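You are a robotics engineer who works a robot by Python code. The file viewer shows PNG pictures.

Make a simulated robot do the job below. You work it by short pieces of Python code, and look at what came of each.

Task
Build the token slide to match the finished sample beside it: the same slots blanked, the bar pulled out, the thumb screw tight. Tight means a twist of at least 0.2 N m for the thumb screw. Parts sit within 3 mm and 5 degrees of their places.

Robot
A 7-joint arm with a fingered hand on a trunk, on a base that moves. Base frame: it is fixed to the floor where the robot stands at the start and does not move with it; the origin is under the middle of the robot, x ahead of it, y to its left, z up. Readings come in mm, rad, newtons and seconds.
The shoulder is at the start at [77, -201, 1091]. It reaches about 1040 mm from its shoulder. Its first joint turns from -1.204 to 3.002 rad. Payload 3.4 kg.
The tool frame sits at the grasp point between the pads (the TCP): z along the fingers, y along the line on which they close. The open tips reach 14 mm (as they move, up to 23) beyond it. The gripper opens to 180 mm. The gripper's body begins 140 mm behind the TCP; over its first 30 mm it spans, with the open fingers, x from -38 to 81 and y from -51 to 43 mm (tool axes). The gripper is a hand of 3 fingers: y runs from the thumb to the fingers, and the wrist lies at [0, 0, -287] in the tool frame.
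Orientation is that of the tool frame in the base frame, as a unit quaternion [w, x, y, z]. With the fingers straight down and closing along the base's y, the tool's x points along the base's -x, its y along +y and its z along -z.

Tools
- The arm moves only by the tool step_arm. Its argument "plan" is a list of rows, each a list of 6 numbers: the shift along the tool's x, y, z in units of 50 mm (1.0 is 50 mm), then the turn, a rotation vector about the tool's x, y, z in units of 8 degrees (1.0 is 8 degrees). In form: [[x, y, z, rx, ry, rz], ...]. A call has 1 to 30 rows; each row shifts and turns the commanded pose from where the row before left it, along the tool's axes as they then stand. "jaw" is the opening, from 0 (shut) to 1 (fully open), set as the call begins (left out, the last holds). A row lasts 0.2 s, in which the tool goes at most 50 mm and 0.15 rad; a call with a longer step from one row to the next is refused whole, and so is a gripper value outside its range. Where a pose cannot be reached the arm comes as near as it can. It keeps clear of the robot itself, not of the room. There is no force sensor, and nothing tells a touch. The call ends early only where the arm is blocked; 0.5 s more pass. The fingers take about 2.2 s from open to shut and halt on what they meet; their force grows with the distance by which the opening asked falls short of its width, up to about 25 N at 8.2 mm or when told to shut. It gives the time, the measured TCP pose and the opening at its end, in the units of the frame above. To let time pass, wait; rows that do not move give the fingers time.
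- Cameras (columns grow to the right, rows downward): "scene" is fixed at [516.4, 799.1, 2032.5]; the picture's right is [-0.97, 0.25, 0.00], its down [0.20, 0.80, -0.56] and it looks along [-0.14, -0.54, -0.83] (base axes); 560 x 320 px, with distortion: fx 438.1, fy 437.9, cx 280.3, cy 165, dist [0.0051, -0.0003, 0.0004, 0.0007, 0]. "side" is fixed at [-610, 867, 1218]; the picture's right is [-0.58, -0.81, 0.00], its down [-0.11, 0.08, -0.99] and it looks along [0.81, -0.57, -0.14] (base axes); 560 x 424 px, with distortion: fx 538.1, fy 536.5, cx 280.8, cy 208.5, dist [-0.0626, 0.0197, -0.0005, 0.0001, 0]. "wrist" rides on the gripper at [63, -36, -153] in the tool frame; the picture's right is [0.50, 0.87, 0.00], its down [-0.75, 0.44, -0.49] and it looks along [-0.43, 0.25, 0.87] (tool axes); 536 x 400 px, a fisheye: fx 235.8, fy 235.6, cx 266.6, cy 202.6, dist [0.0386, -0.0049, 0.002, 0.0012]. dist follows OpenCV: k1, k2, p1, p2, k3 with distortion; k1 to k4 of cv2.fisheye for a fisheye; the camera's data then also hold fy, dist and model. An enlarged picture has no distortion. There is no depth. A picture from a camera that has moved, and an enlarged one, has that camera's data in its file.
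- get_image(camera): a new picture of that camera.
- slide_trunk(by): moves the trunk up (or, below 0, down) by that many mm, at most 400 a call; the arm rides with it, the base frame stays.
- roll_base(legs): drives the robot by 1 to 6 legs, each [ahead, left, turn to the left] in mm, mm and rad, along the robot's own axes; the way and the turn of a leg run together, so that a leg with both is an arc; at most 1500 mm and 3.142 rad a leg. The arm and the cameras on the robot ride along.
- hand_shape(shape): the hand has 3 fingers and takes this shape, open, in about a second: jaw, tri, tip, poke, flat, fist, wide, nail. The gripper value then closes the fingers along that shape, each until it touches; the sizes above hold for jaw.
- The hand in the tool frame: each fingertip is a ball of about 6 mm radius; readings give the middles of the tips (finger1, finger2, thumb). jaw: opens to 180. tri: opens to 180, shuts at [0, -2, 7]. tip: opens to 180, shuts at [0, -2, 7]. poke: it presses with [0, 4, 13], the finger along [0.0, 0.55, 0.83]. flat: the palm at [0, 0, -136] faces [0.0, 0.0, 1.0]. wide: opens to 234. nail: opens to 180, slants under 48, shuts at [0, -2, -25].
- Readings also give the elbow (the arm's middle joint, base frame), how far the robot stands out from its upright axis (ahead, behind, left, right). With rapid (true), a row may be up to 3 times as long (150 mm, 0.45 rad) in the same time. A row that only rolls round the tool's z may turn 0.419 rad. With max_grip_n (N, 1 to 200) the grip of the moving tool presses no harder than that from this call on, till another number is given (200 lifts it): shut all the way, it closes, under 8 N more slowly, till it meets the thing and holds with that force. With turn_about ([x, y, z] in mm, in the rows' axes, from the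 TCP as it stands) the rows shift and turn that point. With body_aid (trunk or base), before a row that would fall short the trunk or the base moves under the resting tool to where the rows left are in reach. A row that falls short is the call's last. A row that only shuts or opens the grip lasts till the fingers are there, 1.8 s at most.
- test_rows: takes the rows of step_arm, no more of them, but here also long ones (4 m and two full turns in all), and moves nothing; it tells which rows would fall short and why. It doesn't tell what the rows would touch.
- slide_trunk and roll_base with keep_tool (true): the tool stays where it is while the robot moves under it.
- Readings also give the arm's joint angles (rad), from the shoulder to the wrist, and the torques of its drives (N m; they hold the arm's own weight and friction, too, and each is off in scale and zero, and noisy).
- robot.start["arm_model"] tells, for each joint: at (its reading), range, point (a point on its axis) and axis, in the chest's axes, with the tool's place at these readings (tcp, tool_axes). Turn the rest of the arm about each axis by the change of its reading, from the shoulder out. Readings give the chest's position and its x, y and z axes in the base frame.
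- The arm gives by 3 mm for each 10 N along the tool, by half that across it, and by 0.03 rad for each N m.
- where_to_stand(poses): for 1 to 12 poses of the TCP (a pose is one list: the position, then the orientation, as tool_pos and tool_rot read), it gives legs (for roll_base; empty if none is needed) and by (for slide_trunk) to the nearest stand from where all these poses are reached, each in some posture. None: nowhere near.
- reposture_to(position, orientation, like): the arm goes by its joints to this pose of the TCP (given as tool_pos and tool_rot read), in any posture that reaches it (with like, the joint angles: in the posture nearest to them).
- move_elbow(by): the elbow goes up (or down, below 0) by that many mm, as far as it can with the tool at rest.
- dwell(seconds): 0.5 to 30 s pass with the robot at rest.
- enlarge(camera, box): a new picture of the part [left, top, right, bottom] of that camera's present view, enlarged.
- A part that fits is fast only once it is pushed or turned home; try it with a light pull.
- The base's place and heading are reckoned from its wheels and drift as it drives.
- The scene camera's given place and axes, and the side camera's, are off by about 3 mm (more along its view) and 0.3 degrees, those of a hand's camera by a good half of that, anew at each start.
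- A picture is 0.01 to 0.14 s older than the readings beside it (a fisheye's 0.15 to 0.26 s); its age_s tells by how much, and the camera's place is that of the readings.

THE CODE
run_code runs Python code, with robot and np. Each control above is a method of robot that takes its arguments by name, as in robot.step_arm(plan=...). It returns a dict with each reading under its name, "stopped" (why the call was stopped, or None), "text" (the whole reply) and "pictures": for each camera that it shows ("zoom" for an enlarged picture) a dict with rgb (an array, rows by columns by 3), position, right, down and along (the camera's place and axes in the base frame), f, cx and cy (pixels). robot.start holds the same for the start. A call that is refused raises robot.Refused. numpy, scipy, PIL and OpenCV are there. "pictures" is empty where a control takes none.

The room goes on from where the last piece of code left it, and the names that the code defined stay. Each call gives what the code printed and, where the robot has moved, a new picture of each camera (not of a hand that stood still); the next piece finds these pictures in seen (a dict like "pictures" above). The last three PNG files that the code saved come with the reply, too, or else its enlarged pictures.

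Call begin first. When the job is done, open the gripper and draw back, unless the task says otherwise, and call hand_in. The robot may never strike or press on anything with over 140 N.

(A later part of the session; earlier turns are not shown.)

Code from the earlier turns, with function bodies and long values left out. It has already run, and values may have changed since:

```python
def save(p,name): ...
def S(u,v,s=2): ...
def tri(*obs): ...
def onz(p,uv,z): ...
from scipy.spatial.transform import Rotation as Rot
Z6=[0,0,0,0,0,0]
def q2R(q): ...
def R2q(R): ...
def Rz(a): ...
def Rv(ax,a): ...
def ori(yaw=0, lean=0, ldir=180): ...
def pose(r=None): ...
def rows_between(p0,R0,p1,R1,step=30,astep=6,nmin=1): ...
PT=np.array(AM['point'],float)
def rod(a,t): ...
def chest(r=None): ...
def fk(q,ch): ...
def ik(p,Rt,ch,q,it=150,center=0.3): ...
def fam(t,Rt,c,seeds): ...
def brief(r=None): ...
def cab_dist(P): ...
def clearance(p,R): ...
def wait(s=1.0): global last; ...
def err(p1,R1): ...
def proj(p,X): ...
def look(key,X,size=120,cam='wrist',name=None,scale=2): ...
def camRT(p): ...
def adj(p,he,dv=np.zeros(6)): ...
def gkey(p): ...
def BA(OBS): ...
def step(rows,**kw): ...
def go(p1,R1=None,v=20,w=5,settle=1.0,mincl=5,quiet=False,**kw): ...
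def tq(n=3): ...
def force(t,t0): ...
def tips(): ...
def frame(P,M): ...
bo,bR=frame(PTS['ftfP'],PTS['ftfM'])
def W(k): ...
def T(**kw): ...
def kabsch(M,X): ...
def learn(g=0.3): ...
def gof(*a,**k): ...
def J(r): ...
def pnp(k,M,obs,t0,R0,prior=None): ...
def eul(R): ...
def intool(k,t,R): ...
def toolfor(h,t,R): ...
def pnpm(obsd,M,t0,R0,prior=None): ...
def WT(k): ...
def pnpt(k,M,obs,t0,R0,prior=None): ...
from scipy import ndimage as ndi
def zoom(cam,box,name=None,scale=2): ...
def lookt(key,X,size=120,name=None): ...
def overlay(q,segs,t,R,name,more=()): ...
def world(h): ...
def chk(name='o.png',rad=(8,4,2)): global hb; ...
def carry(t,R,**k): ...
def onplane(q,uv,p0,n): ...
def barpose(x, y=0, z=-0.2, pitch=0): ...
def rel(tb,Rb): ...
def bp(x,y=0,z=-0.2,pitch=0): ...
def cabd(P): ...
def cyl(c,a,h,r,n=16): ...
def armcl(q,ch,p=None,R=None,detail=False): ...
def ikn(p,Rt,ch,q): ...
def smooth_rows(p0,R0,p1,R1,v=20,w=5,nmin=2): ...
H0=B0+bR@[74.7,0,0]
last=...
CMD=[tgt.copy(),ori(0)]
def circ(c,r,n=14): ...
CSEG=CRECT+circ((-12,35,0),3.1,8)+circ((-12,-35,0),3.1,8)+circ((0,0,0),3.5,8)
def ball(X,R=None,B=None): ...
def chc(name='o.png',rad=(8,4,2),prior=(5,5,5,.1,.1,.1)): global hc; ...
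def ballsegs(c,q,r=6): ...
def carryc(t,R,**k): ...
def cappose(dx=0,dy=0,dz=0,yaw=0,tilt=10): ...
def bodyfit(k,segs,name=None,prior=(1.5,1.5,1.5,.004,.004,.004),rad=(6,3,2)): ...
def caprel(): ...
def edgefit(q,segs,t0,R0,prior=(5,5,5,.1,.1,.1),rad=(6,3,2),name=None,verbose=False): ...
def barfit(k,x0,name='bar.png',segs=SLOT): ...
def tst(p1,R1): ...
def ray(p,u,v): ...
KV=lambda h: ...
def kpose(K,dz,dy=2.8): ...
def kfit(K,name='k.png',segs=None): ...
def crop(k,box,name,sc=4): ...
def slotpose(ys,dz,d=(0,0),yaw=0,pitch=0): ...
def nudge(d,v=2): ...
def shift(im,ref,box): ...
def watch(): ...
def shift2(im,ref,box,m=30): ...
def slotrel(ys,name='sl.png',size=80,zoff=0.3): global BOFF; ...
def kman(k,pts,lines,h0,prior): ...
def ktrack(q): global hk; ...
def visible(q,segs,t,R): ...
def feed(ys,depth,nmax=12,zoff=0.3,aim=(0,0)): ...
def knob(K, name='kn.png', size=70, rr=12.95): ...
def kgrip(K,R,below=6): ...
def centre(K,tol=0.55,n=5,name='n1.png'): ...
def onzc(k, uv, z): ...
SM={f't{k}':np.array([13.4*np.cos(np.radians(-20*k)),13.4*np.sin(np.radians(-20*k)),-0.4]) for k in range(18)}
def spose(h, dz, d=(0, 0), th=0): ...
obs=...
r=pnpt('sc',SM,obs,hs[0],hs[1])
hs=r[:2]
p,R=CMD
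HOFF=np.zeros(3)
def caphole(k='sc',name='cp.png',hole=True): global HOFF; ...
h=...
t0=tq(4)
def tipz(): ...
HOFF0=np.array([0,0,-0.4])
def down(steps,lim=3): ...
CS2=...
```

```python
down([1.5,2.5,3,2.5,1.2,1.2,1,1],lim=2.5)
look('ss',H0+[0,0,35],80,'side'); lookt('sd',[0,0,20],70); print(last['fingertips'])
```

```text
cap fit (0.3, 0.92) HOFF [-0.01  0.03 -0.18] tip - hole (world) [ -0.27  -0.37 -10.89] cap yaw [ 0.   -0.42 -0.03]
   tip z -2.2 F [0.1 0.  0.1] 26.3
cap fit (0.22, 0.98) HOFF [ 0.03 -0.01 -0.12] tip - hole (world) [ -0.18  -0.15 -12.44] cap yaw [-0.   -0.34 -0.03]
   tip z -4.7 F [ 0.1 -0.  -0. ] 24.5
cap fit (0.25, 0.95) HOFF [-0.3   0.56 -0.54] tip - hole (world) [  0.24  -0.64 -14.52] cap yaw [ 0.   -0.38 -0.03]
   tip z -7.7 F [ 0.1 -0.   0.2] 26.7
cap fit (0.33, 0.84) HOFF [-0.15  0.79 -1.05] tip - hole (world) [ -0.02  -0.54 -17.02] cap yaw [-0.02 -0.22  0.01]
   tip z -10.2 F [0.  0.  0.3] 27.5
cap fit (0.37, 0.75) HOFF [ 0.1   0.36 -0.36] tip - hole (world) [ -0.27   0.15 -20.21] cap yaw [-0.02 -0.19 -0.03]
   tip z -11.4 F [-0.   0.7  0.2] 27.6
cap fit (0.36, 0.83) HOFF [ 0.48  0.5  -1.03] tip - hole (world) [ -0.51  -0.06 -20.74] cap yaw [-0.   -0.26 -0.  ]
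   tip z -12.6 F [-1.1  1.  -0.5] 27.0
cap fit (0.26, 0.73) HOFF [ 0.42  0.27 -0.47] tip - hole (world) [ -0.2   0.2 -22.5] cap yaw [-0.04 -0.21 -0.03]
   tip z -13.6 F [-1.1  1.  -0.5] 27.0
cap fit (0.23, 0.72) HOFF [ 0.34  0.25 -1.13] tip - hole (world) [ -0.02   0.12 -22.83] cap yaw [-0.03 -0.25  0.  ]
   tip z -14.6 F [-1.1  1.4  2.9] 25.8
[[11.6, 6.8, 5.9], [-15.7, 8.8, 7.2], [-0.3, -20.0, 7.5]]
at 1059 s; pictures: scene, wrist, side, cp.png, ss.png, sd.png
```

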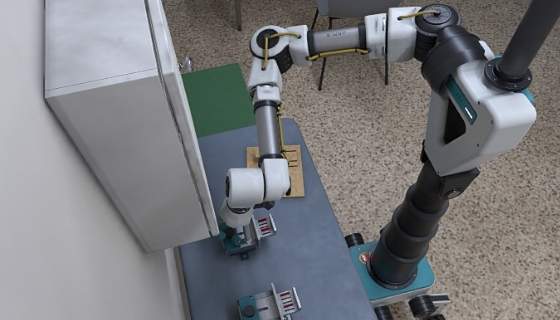

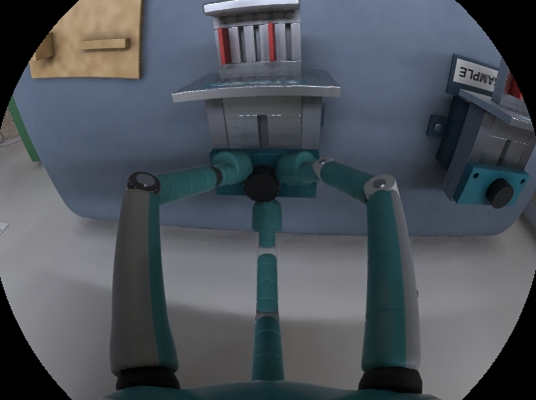

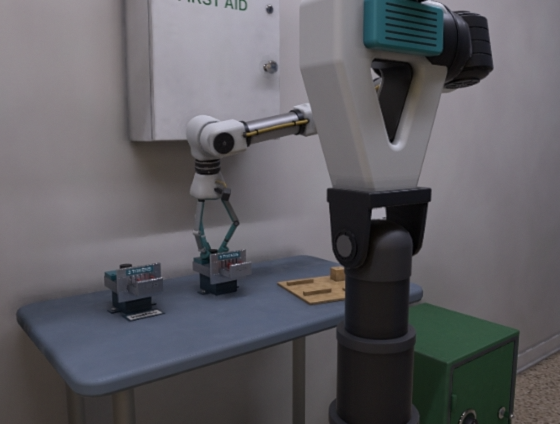

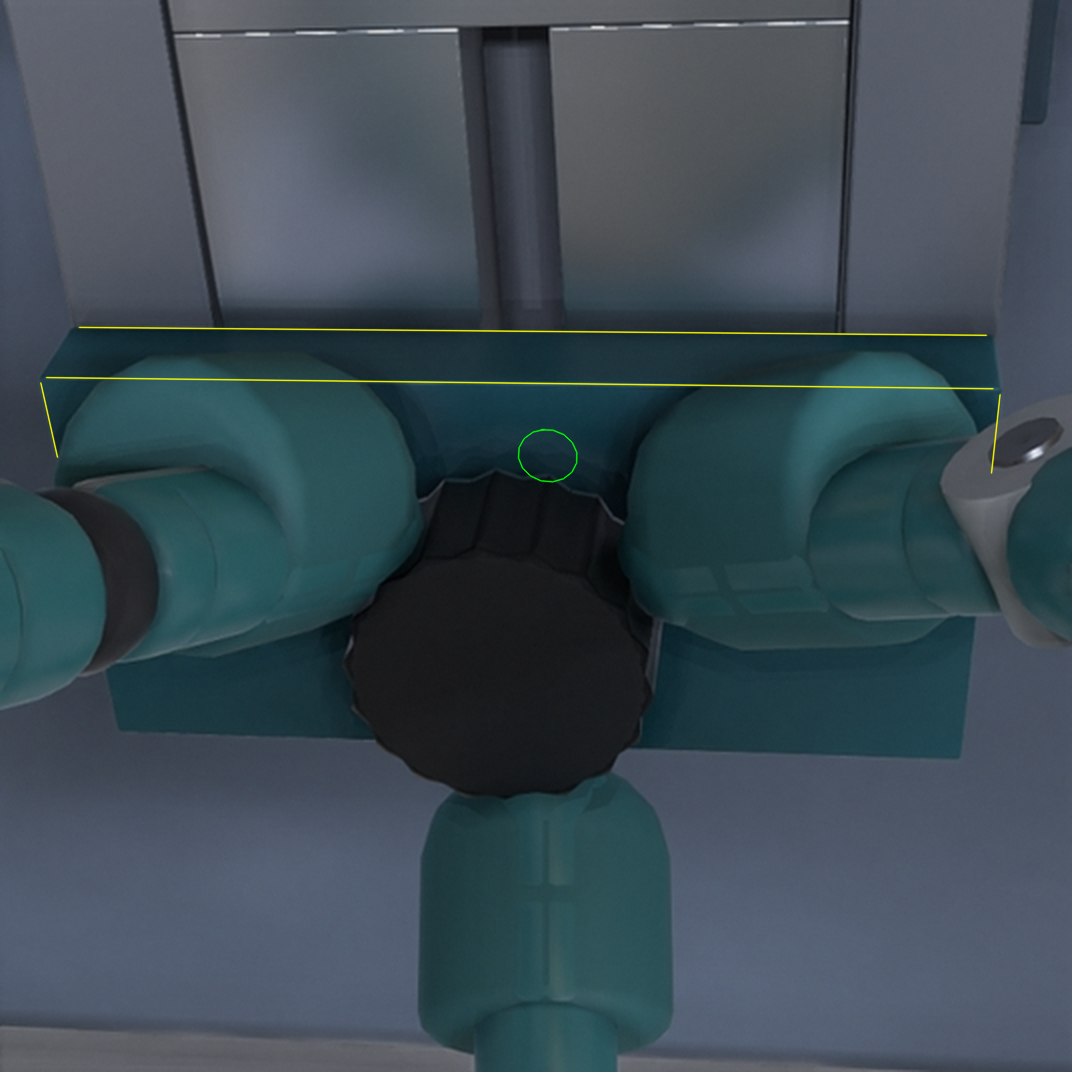

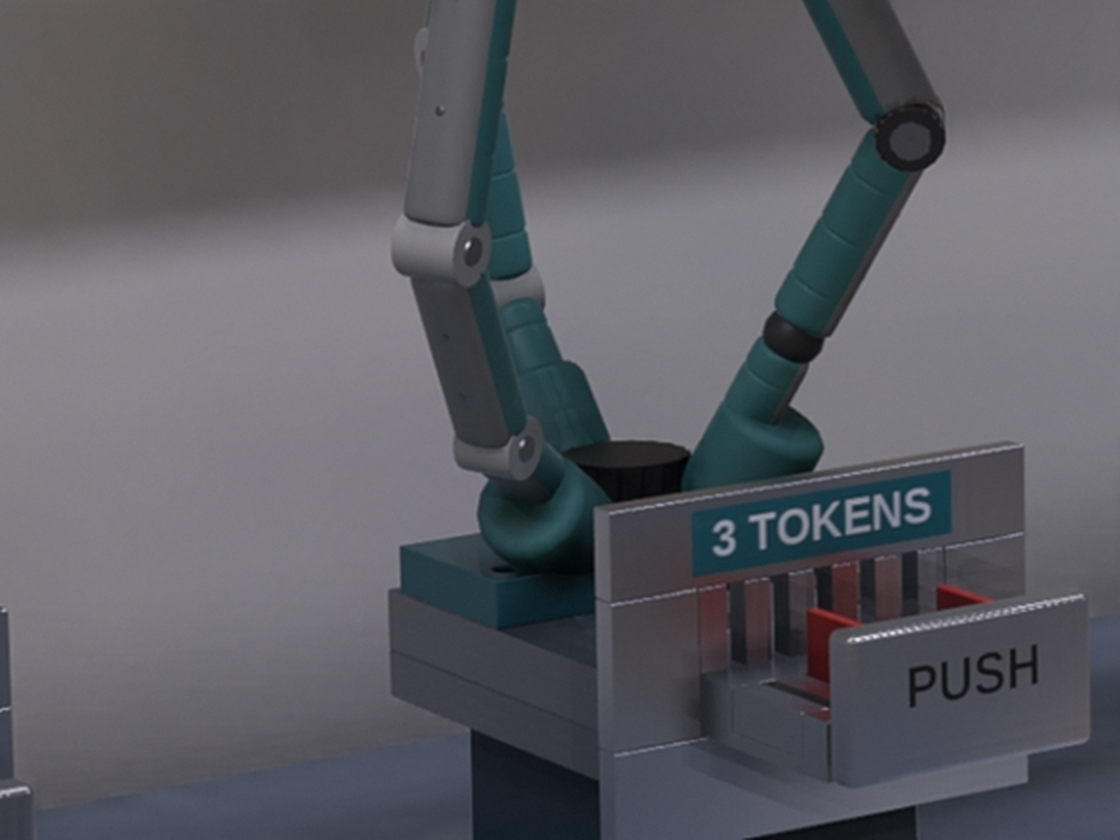

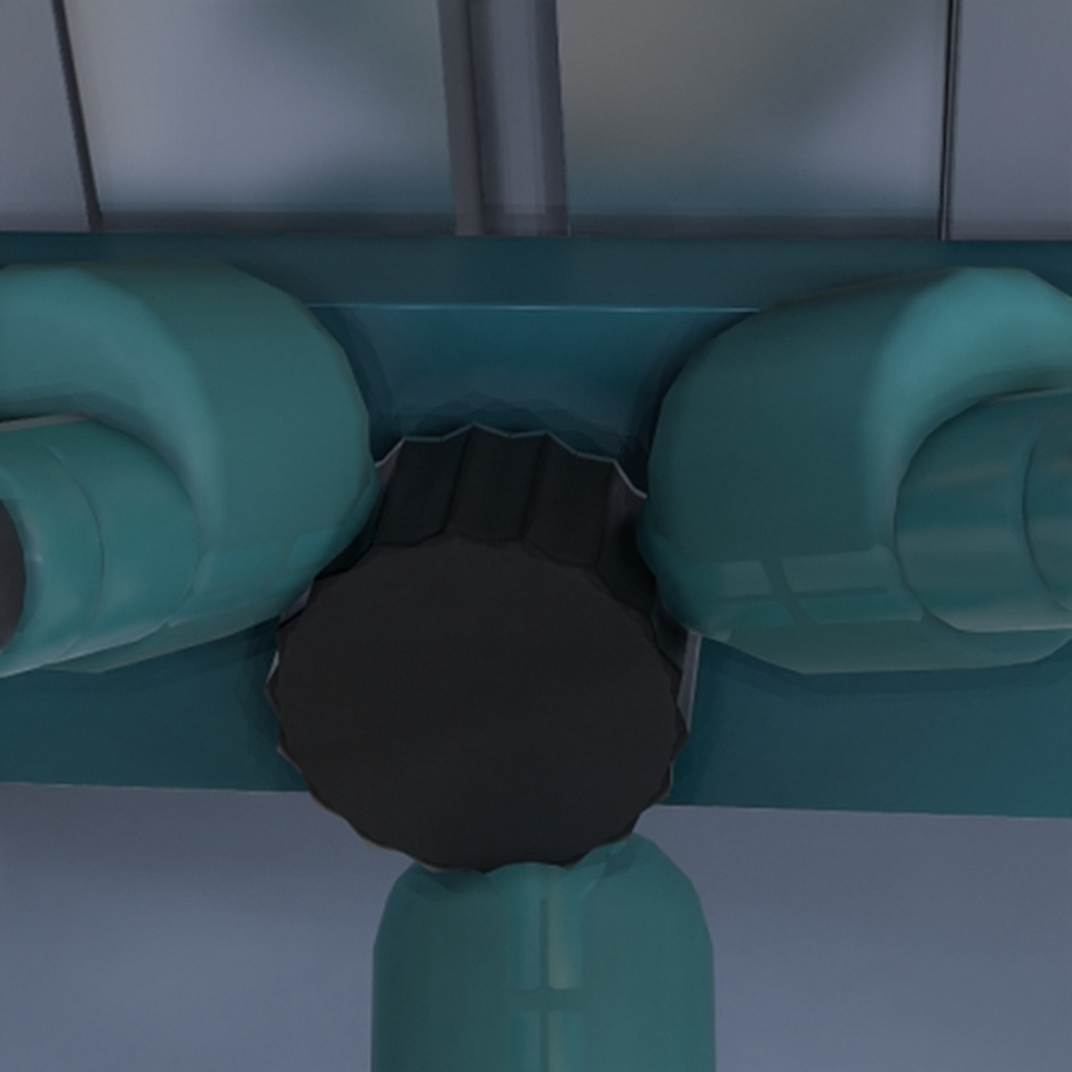

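```python
def arc(axis,th,dz=0,w=5,mincl=8,settle=0.6,**kw):
    p0,R0=CMD[0].copy(),CMD[1].copy(); n=int(max(3,np.ceil(1.5*abs(th)/w))); s=np.linspace(0,1,n+1); s=3*s**2-2*s**3
    rows=[]; p,R=p0,R0; q=np.array(last['joint angles']); ch=chest(); cl=1e9; A=np.array([axis[0],axis[1],0.])
    for si in s[1:]:
        G=Rz(th*si); p1=A+G@(p0-A)+[0,0,dz*si]; R1=G@R0
        rows.append([float(x) for x in list(R.T@(p1-p)/50)+list(np.degrees(Rot.from_matrix(R.T@R1).as_rotvec())/8)]); p,R=p1,R1
        q,e,_=ikn(p,R,ch,q); assert e<5; cl=min(cl,armcl(q,ch,p,R))
    assert cl>mincl,cl
    ok=step(rows,**kw)
    if settle: wait(settle)
    assert ok
    return cl
def leandir():
    z=-CMD[1][:,2]; return round(float(np.degrees(np.arccos(z[2]))),1),round(float(np.degrees(np.arctan2(z[1],z[0]))%360),1)
AX=CMD[0]+CMD[1]@(hs[0]+hs[1]@[0,0,-6]); print(AX-H0,leandir())
print(arc(AX,75,w=4),leandir(),err(*CMD),last['gripper_width'])
look('ss',H0+[0,0,35],80,'side'); lookt('sd',[0,0,20],70); print(last['fingertips'])
```

```text
[ 0.333  0.308 18.735] (12.0, 146.9)
Traceback (most recent call last):
  File "code140", line 7, in arc
    q,e,_=ikn(p,R,ch,q); assert e<5; cl=min(cl,armcl(q,ch,p,R))
          ~~~^^^^^^^^^^
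  File "code55", line 22, in ikn
    def ikn(p,Rt,ch,q): return ik(p,Rt,ch,q,it=8,center=0)
                               ~~^^^^^^^^^^^^^^^^^^^^^^^^^
  File "code10", line 19, in ik
    pp,RR,pts,axs=fk(q,ch)
                  ~~^^^^^^
  File "code10", line 13, in fk
    pts.append(R@PT[i]+t); axs.append(R@AX[i])
                                      ~^~~~~~
ValueError: matmul: Input operand 1 does not have enough dimensions (has 0, gufunc core with signature (n?,k),(k,m?)->(n?,m?) requires 1)
at 1059 s; pictures: none, as the robot has not moved
```

```python
SAX=AX.copy(); am=robot.start['arm_model']; print(am if len(str(am))<1500 else str(am)[:1500]); print(PT)
```

```text
{'at': [0.26948, 2.52357, 0.28466, 1.97117, -0.5681, 1.47149, 2.02545], 'range': [[-1.15192, 2.96706], [-0.40143, 2.56563], [-2.56563, 2.56563], [0.03491, 2.51327], [-2.86234, 2.86234], [-2.00713, 2.00713], [-3.00197, 3.00197]], 'point': [[17.0, -121.4, 0.7], [16.9, -196.3, 1.0], [-8.4, -262.8, 91.9], [-39.2, -410.6, 317.3], [67.2, -375.1, 354.2], [255.3, -210.1, 366.0], [266.1, -210.5, 312.0]], 'axis': [[-0.0008, -1.0, 0.0042], [-0.9632, -0.0003, -0.2687], [-0.2195, -0.576, 0.7874], [-0.4193, 0.7844, 0.457], [0.8968, 0.4363, 0.074], [-0.4295, 0.8984, -0.0917], [0.1948, -0.0069, -0.9808]], 'slides': [False, False, False, False, False, False, False], 'tcp': [311.3, -212.1, 84.3], 'tool_axes': [[-0.9808, 0.0001, -0.1948], [0.0014, 1.0, -0.0068], [0.1948, -0.0069, -0.9808]]}
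[[  17.  -121.4    0.7]
 [  16.9 -196.3    1. ]
 [  -8.4 -262.8   91.9]
 [ -39.2 -410.6  317.3]
 [  67.2 -375.1  354.2]
 [ 255.3 -210.1  366. ]
 [ 266.1 -210.5  312. ]]
at 1059 s; pictures: none, as the robot has not moved
```

```python
AX=np.array(am['axis'],float); AX/=np.linalg.norm(AX,axis=1)[:,None]
e_=fk(last['joint angles'],chest())[0]-CMD[0]; print('fk check',e_.round(1)); assert np.linalg.norm(e_)<8
print(arc(SAX,75,w=4),leandir(),err(*CMD),last['gripper_width'])
look('ss',H0+[0,0,35],80,'side'); lookt('sd',[0,0,20],70); print(last['fingertips'])
```

```text
fk check [-1.2  2.5  3.6]
20.068904380817287 (12.0, 221.9) (array([-2.2, -1.5,  0.8]), array([-0.24,  0.01, -0.31])) 25.8
[[11.1, 6.0, 5.2], [-16.6, 9.8, 6.8], [-0.1, -18.3, 6.8]]
at 1066 s; pictures: scene, wrist, side, ss.png, sd.png
```

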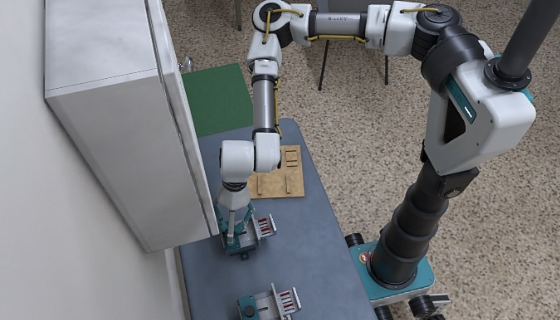

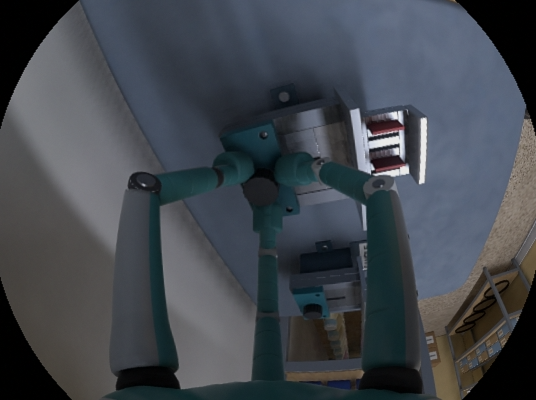

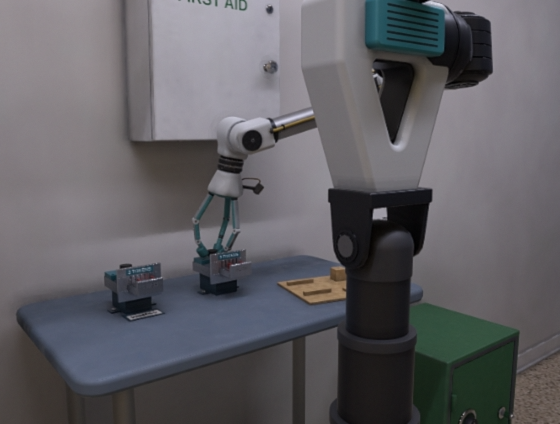

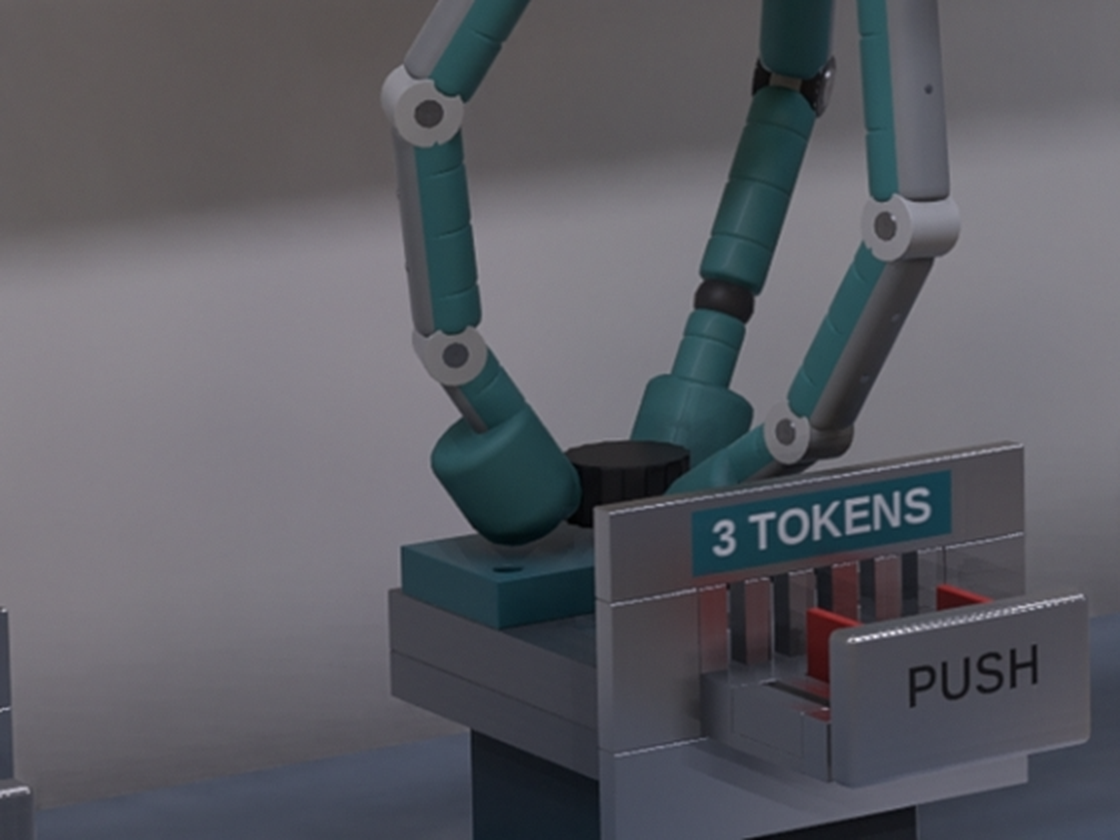

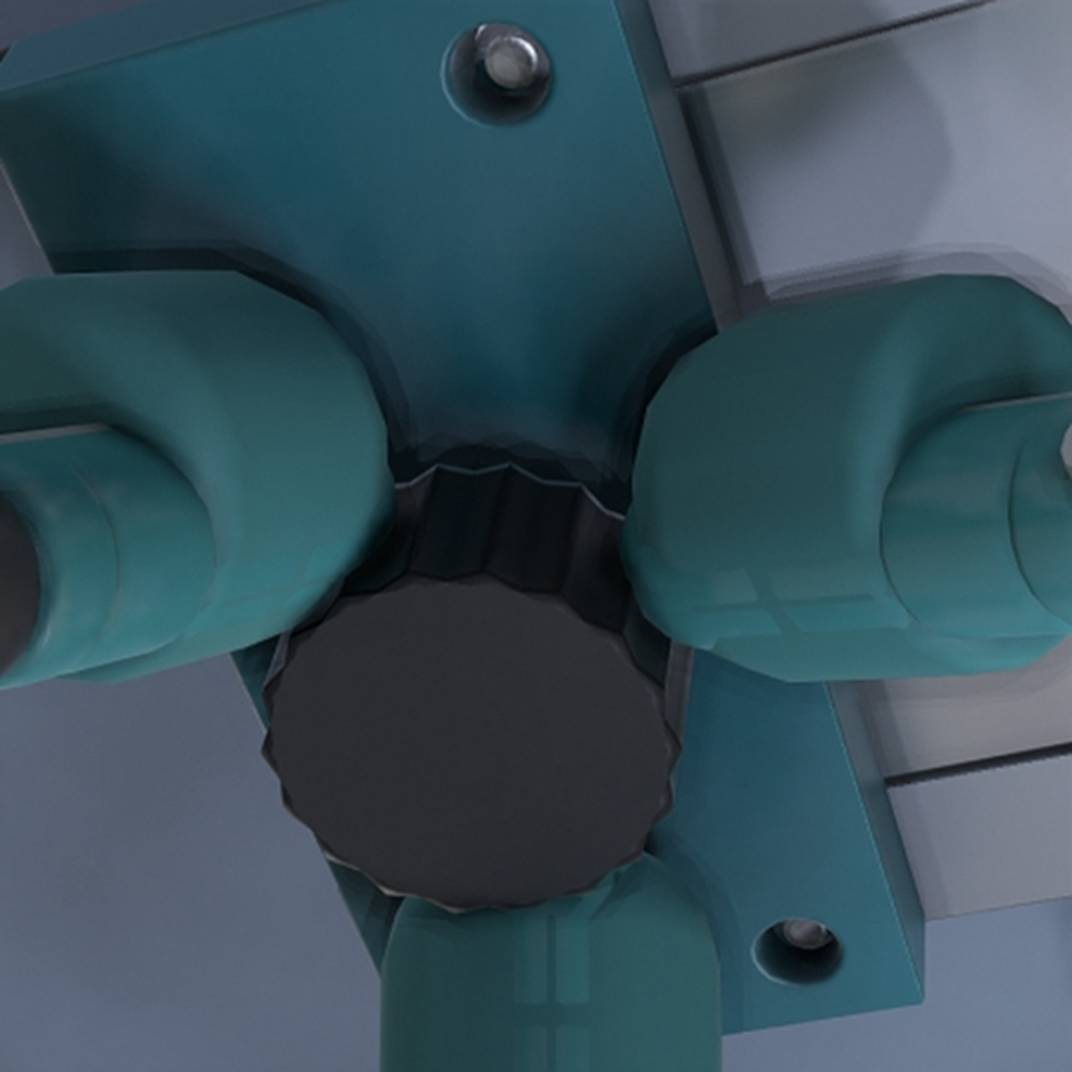

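```python
def ktop(save=True):
    # height of the knob's top from the side camera: its far edge against the background
    z=look('ss',H0+[0,0,35],80,'side'); g=ndi.gaussian_filter(z['rgb'].astype(float),(0.5,1,0)); col=(g[...,1]+g[...,2])[:,309:321].mean(1)
    lo=col[229:234].mean(); seg=col[212:236]; d=np.gradient(seg); i=d.argmin(); w=np.clip(-d[max(i-2,0):i+3],0,None); v=212+(w*np.arange(max(i-2,0),max(i-2,0)+len(w))).sum()/w.sum()
    return round(float(v*2+0.5),1)
print('v',ktop())
print(arc(SAX,-75,dz=-0.2,w=4),leandir(),err(*CMD),last['gripper_width'],force(tq(2),t0).round(1))
print('v',ktop()); lookt('sd',[0,0,20],70)
step([Z6]*3,jaw=J(25)); wait(0.5)
print('v',ktop()); lookt('se',[0,0,20],70)
```

```text
v 440.0
20.294478304082332 (12.0, 146.9) (array([-0.1,  1.5,  0.7]), array([ 0.11,  0.35, -0.06])) 25.7 [-2.4  1.2  0.7]
v 441.0
v 441.0
at 1076 s; pictures: scene, wrist, side, sd.png, ss.png, se.png
```

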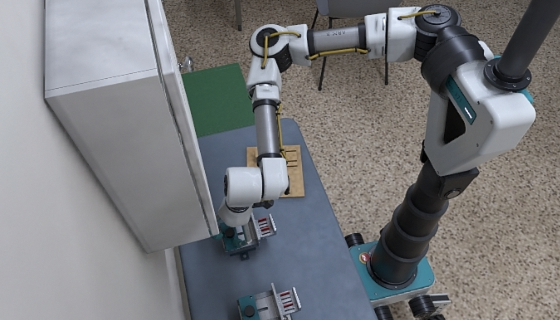

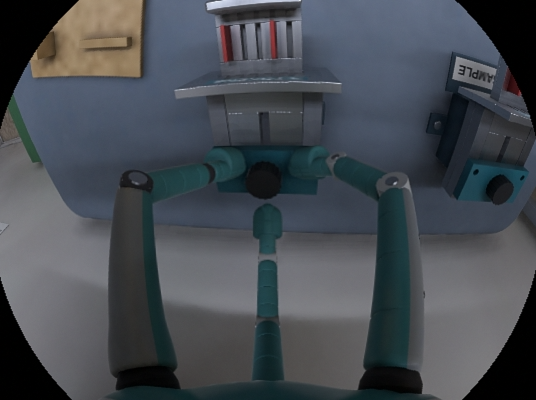

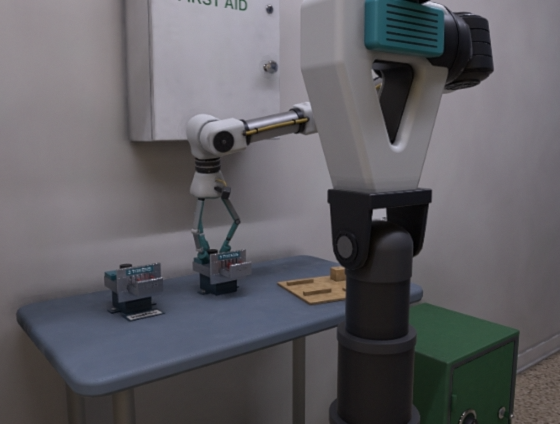

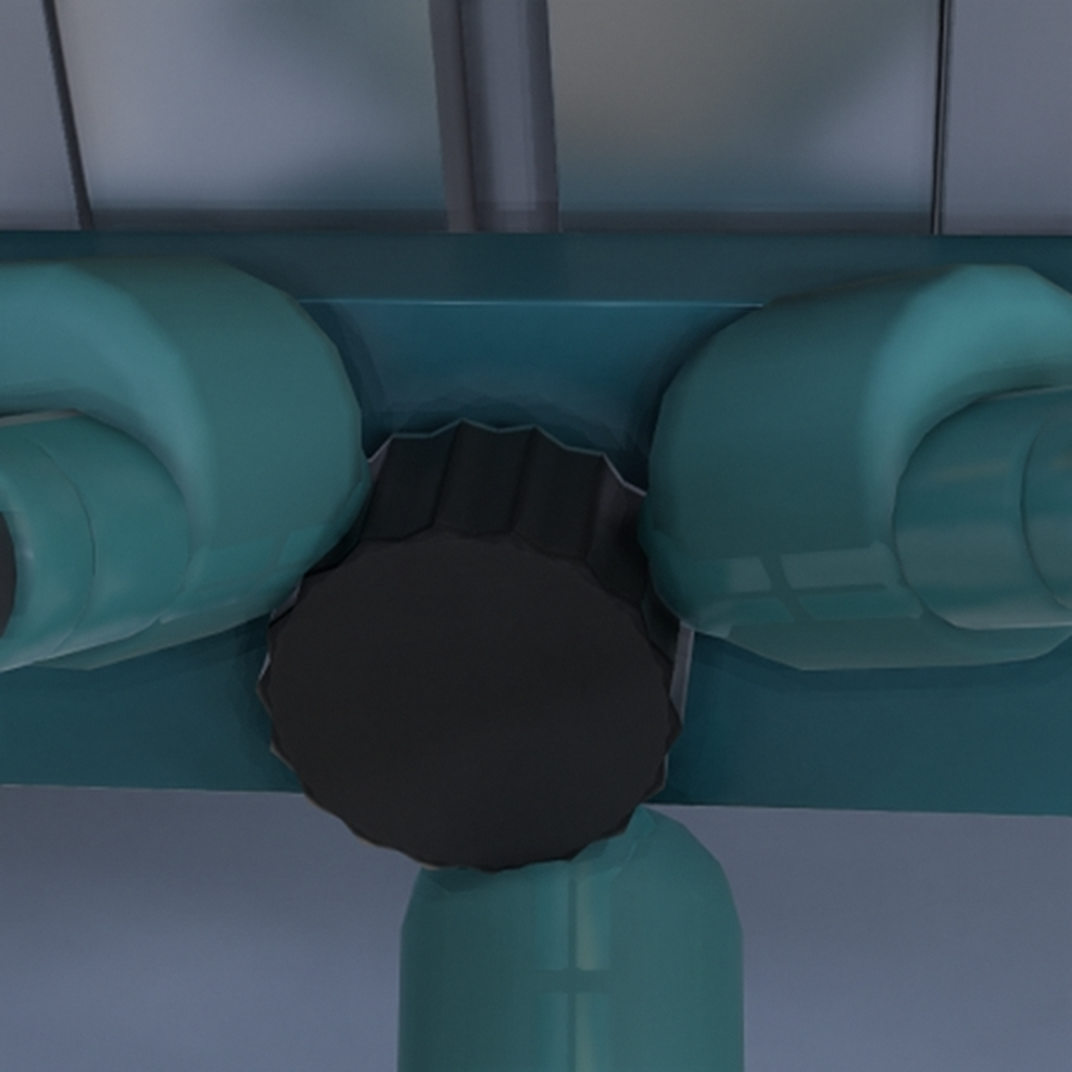

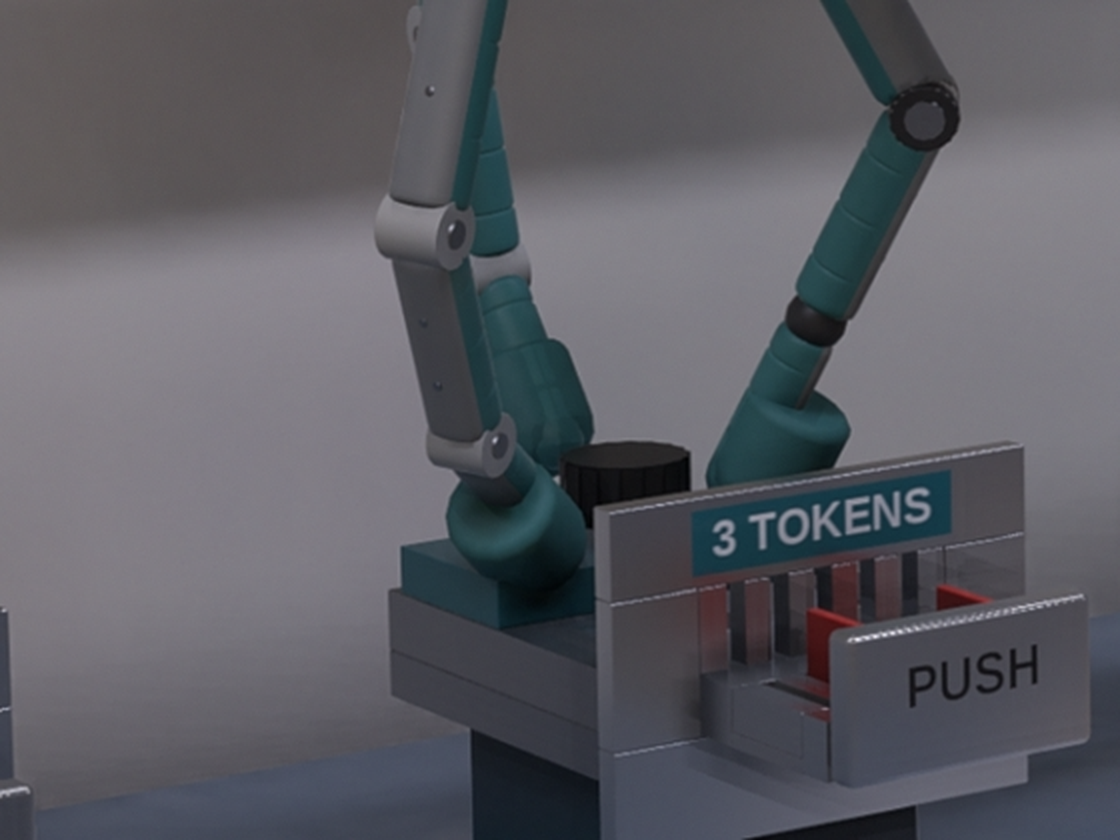

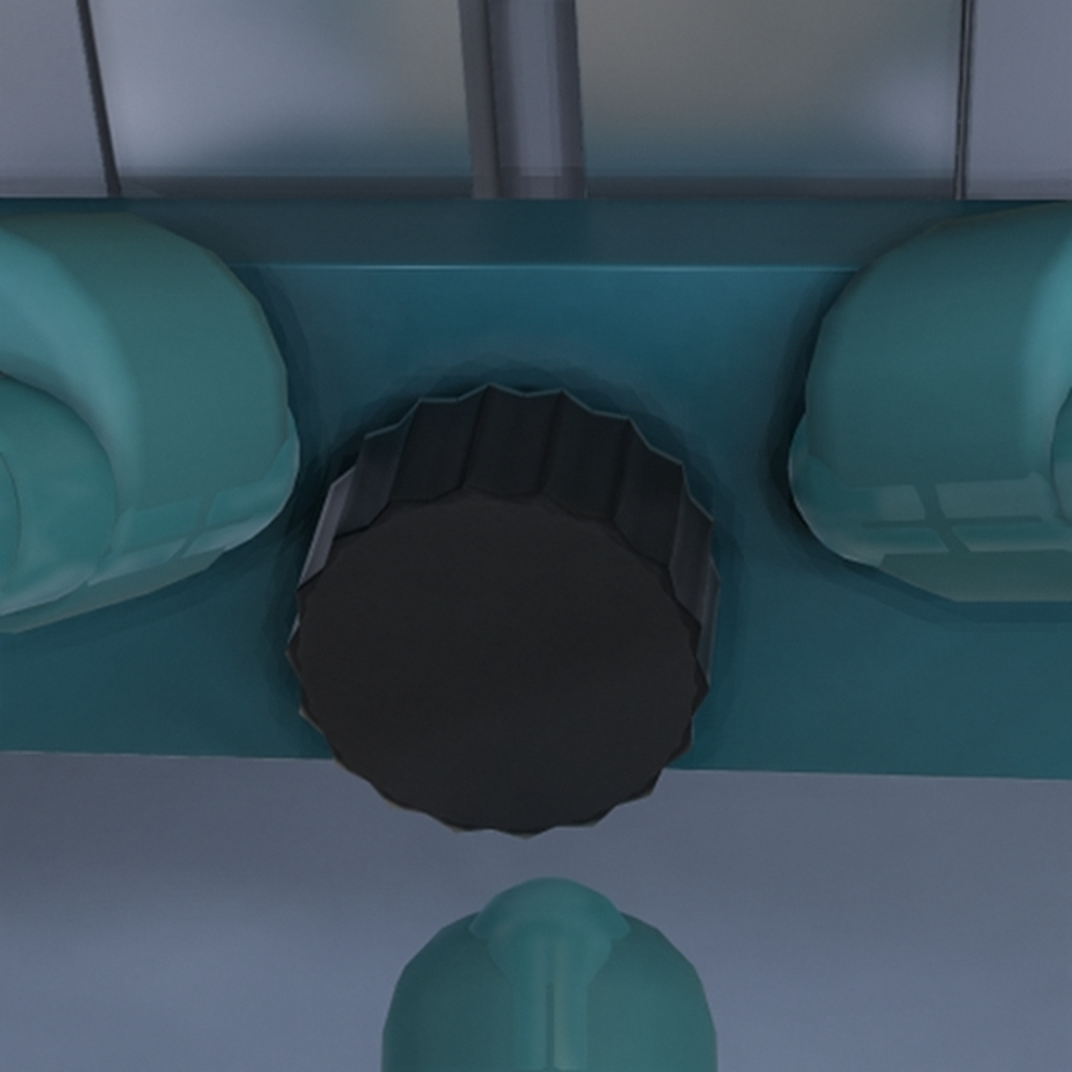

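```python
print(force(tq(2),t0).round(1),err(*CMD),last['fingertips'])
go(CMD[0]+[0,0,3],v=2); print(force(tq(2),t0).round(1))
def ztop(v): return 908+27.3-(v-440)/4.88
KT0=H0+[0,0.2,27.1]
Rs=Rz(0)@ori(-30,10,180)
gof(*kgrip(KT0,Rs,5.0),v=2,w=2)
Kc=knob(KT0,'n0.png'); print(ktop())
arc(KT0,35,w=6); Kc=knob(KT0,'n1.png'); print(ktop(),err(*CMD))
```

```text
[ 1.  -1.3  7.3] (array([ 2. , -0.5,  5.5]), array([ 0.3 ,  0.18, -0.03])) [[21.6, 11.9, 7.9], [-21.8, 12.9, 6.9], [0.3, -25.4, 7.1]]
go [530.9 276.5 935.5] err [ 1.7 -0.3  3.7] [ 0.3   0.18 -0.03] cl 24 q [ 1.4   0.39 -1.75  1.78  1.17 -1.46  0.4 ] elb [ 336.  -16. 1288.] w 38.7
[-0.7  0.6  3.3]
go [532.  272.1 937. ] err [ 2.  -1.1  3.1] [-0.04  0.04 -0.14] cl 22 q [ 1.38  0.48 -1.71  1.83  1.16 -1.37  0.38] elb [ 319.  -51. 1283.] w 38.2
knob [530.1 272.4 935.1] rel K [-3.12  0.23  0.  ] n 93 res 0.19
441.0
knob [532.  271.5 935.1] rel K [-1.18 -0.6   0.  ] n 90 res 0.17
427.3 (array([-0.1, -0.5,  0.7]), array([0.14, 0.06, 0.1 ]))
at 1085 s; pictures: scene, wrist, side, n0.png, n1.png, ss.png
```

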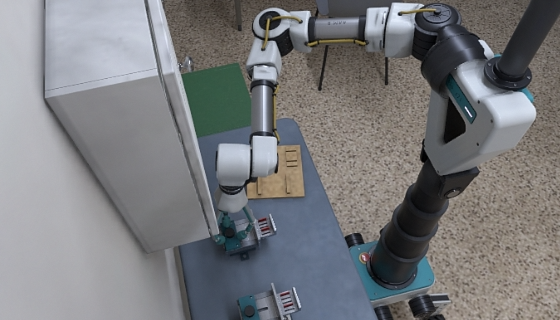

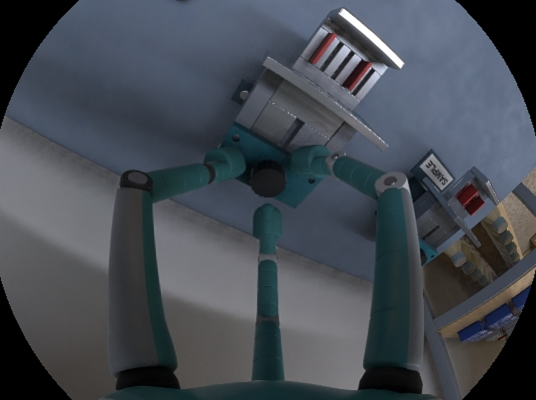

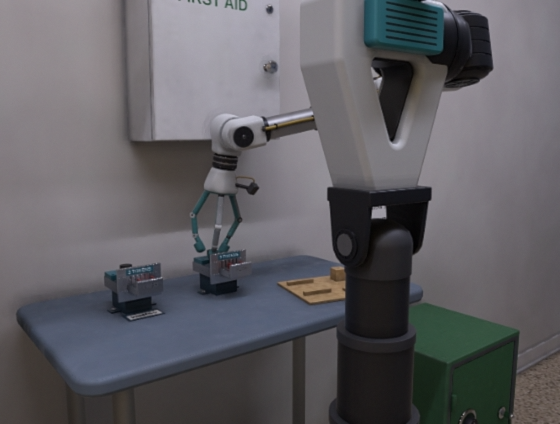

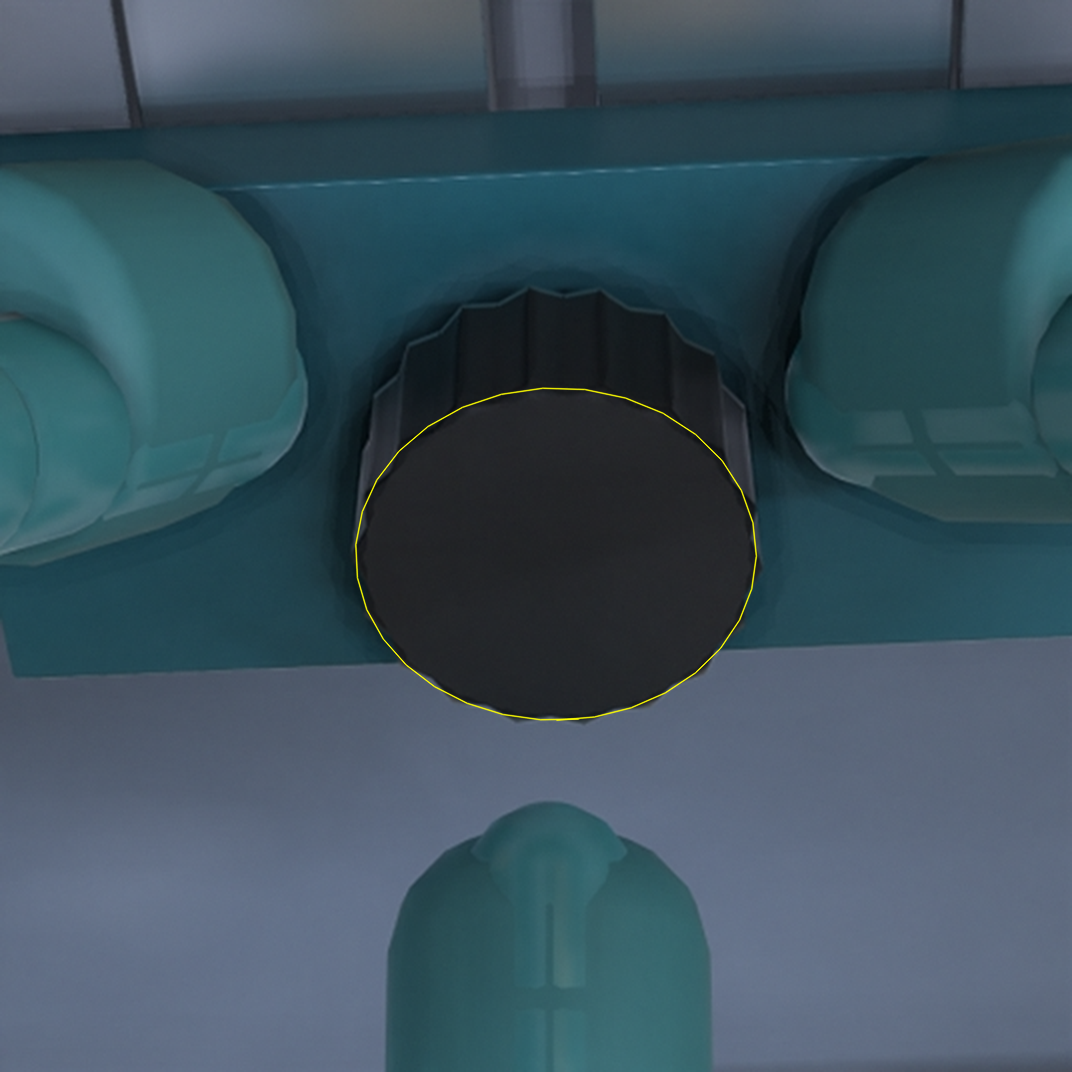

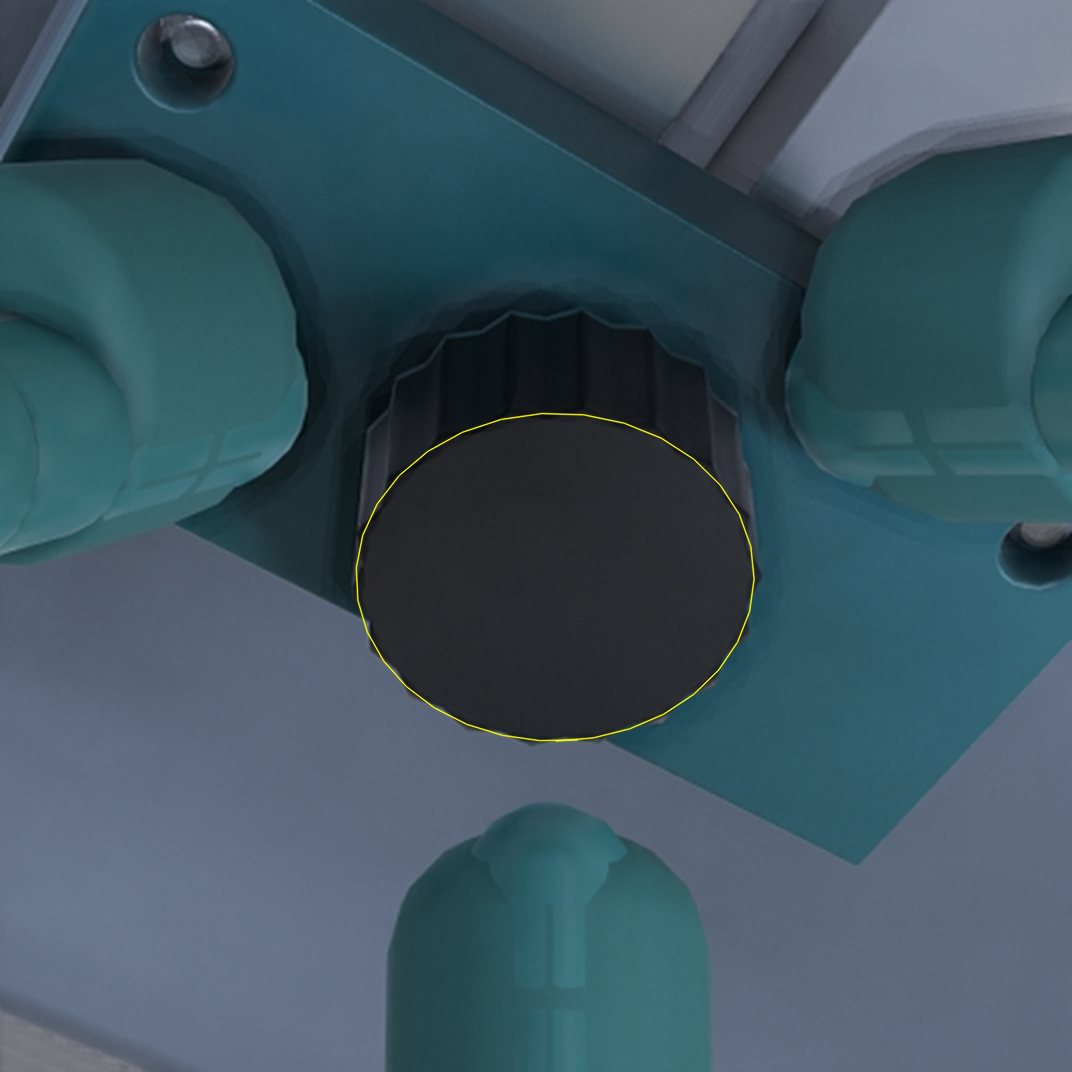

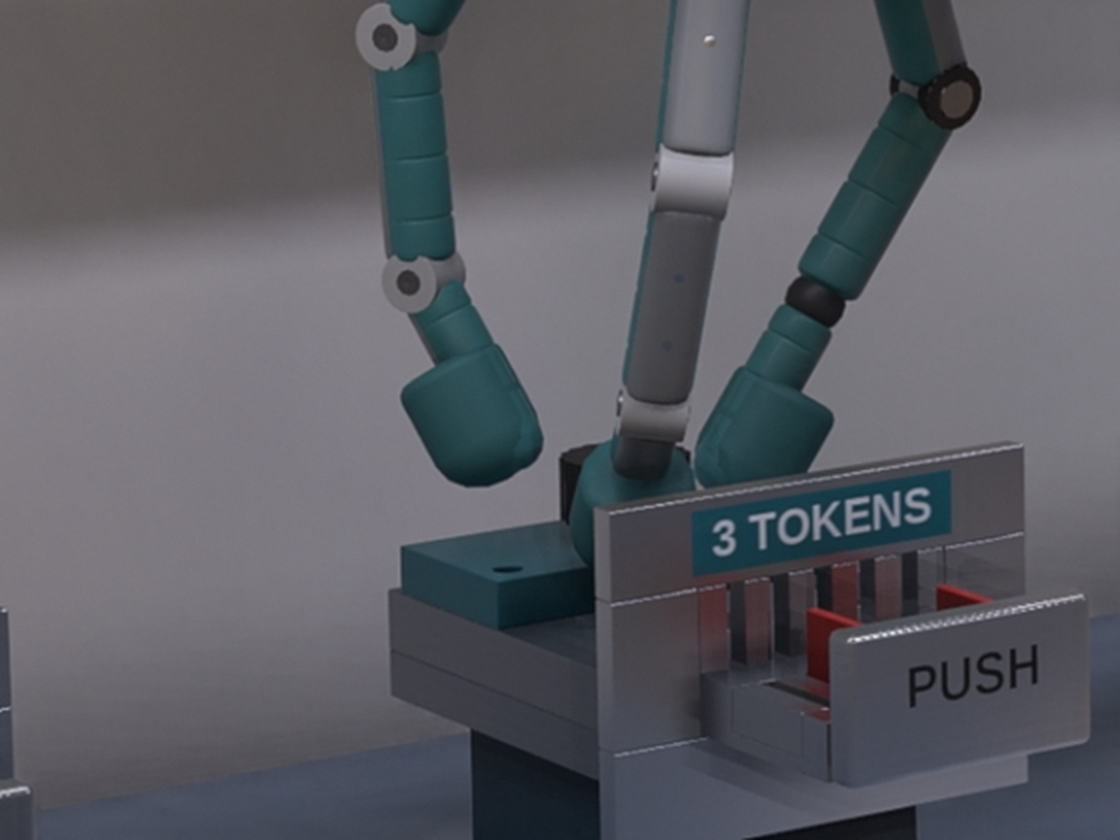

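```python
go(CMD[0]+[0,0,6],v=3,quiet=True); arc(KT0,-35,w=6)
step([Z6]*2,jaw=J(22.5)); wait(0.5)
p_,R_=kgrip(KT0,Rs,5.0); print(p_)
go(p_+[0,0,5],R_,v=2,w=2); tt=tq(3)
ref=look('ss',H0+[0,0,35],80,'side')['rgb'].astype(np.float32).mean(2)
for i in range(7):
    go(CMD[0]+[0,0,-1.2],v=2,quiet=True); f=force(tq(2),tt)
    im=look('ss',H0+[0,0,35],80,'side')['rgb'].astype(np.float32).mean(2)
    b=[round(float((CMD[0]+CMD[1]@np.array(t_))[2]-908),1) for t_ in last['fingertips']]
    print(round(CMD[0][2],1),'F',f.round(1),'err',err(*CMD)[0],'side',shift2(im,ref,(760,60,980,240),24),'balls',b)
    if f[2]>4: break
```

```text
[532.013 272.149 936.994]
go [532.  272.1 942. ] err [ 0.3 -0.2 -0.2] [ 0.27 -0.06  0.11] cl 22 q [ 1.38  0.48 -1.71  1.84  1.16 -1.37  0.38] elb [ 321.  -54. 1286.] w 33.4
940.8 F [-0.1  0.   0.3] err [ 1.2 -0.1  0.5] side [0.37 1.59] balls [23.5, 29.9, 24.0]
939.6 F [ 0.   0.1 -0.1] err [-0.7  0.7  0.5] side [0.23 1.79] balls [22.3, 28.7, 22.8]
938.4 F [ 0.  0. -0.] err [-0.1 -1.5 -0.1] side [1.09 3.01] balls [21.1, 27.5, 21.6]
937.2 F [-0.  -0.   0.1] err [-0.8  0.7  1.3] side [0.73 4.13] balls [19.9, 26.3, 20.4]
936.0 F [ 0.1  0.  -0.2] err [ 1.2 -0.7  1.5] side [1.43 4.96] balls [18.7, 25.1, 19.2]
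934.8 F [0.  0.  0.1] err [-0.9 -0.5  0.6] side [1.23 6.51] balls [17.5, 23.9, 18.0]
933.6 F [-0.5 -0.4  1.9] err [-1.   0.2  0.8] side [1.1  6.87] balls [16.3, 22.7, 16.9]
at 1114 s; pictures: scene, wrist, side, ss.png
```

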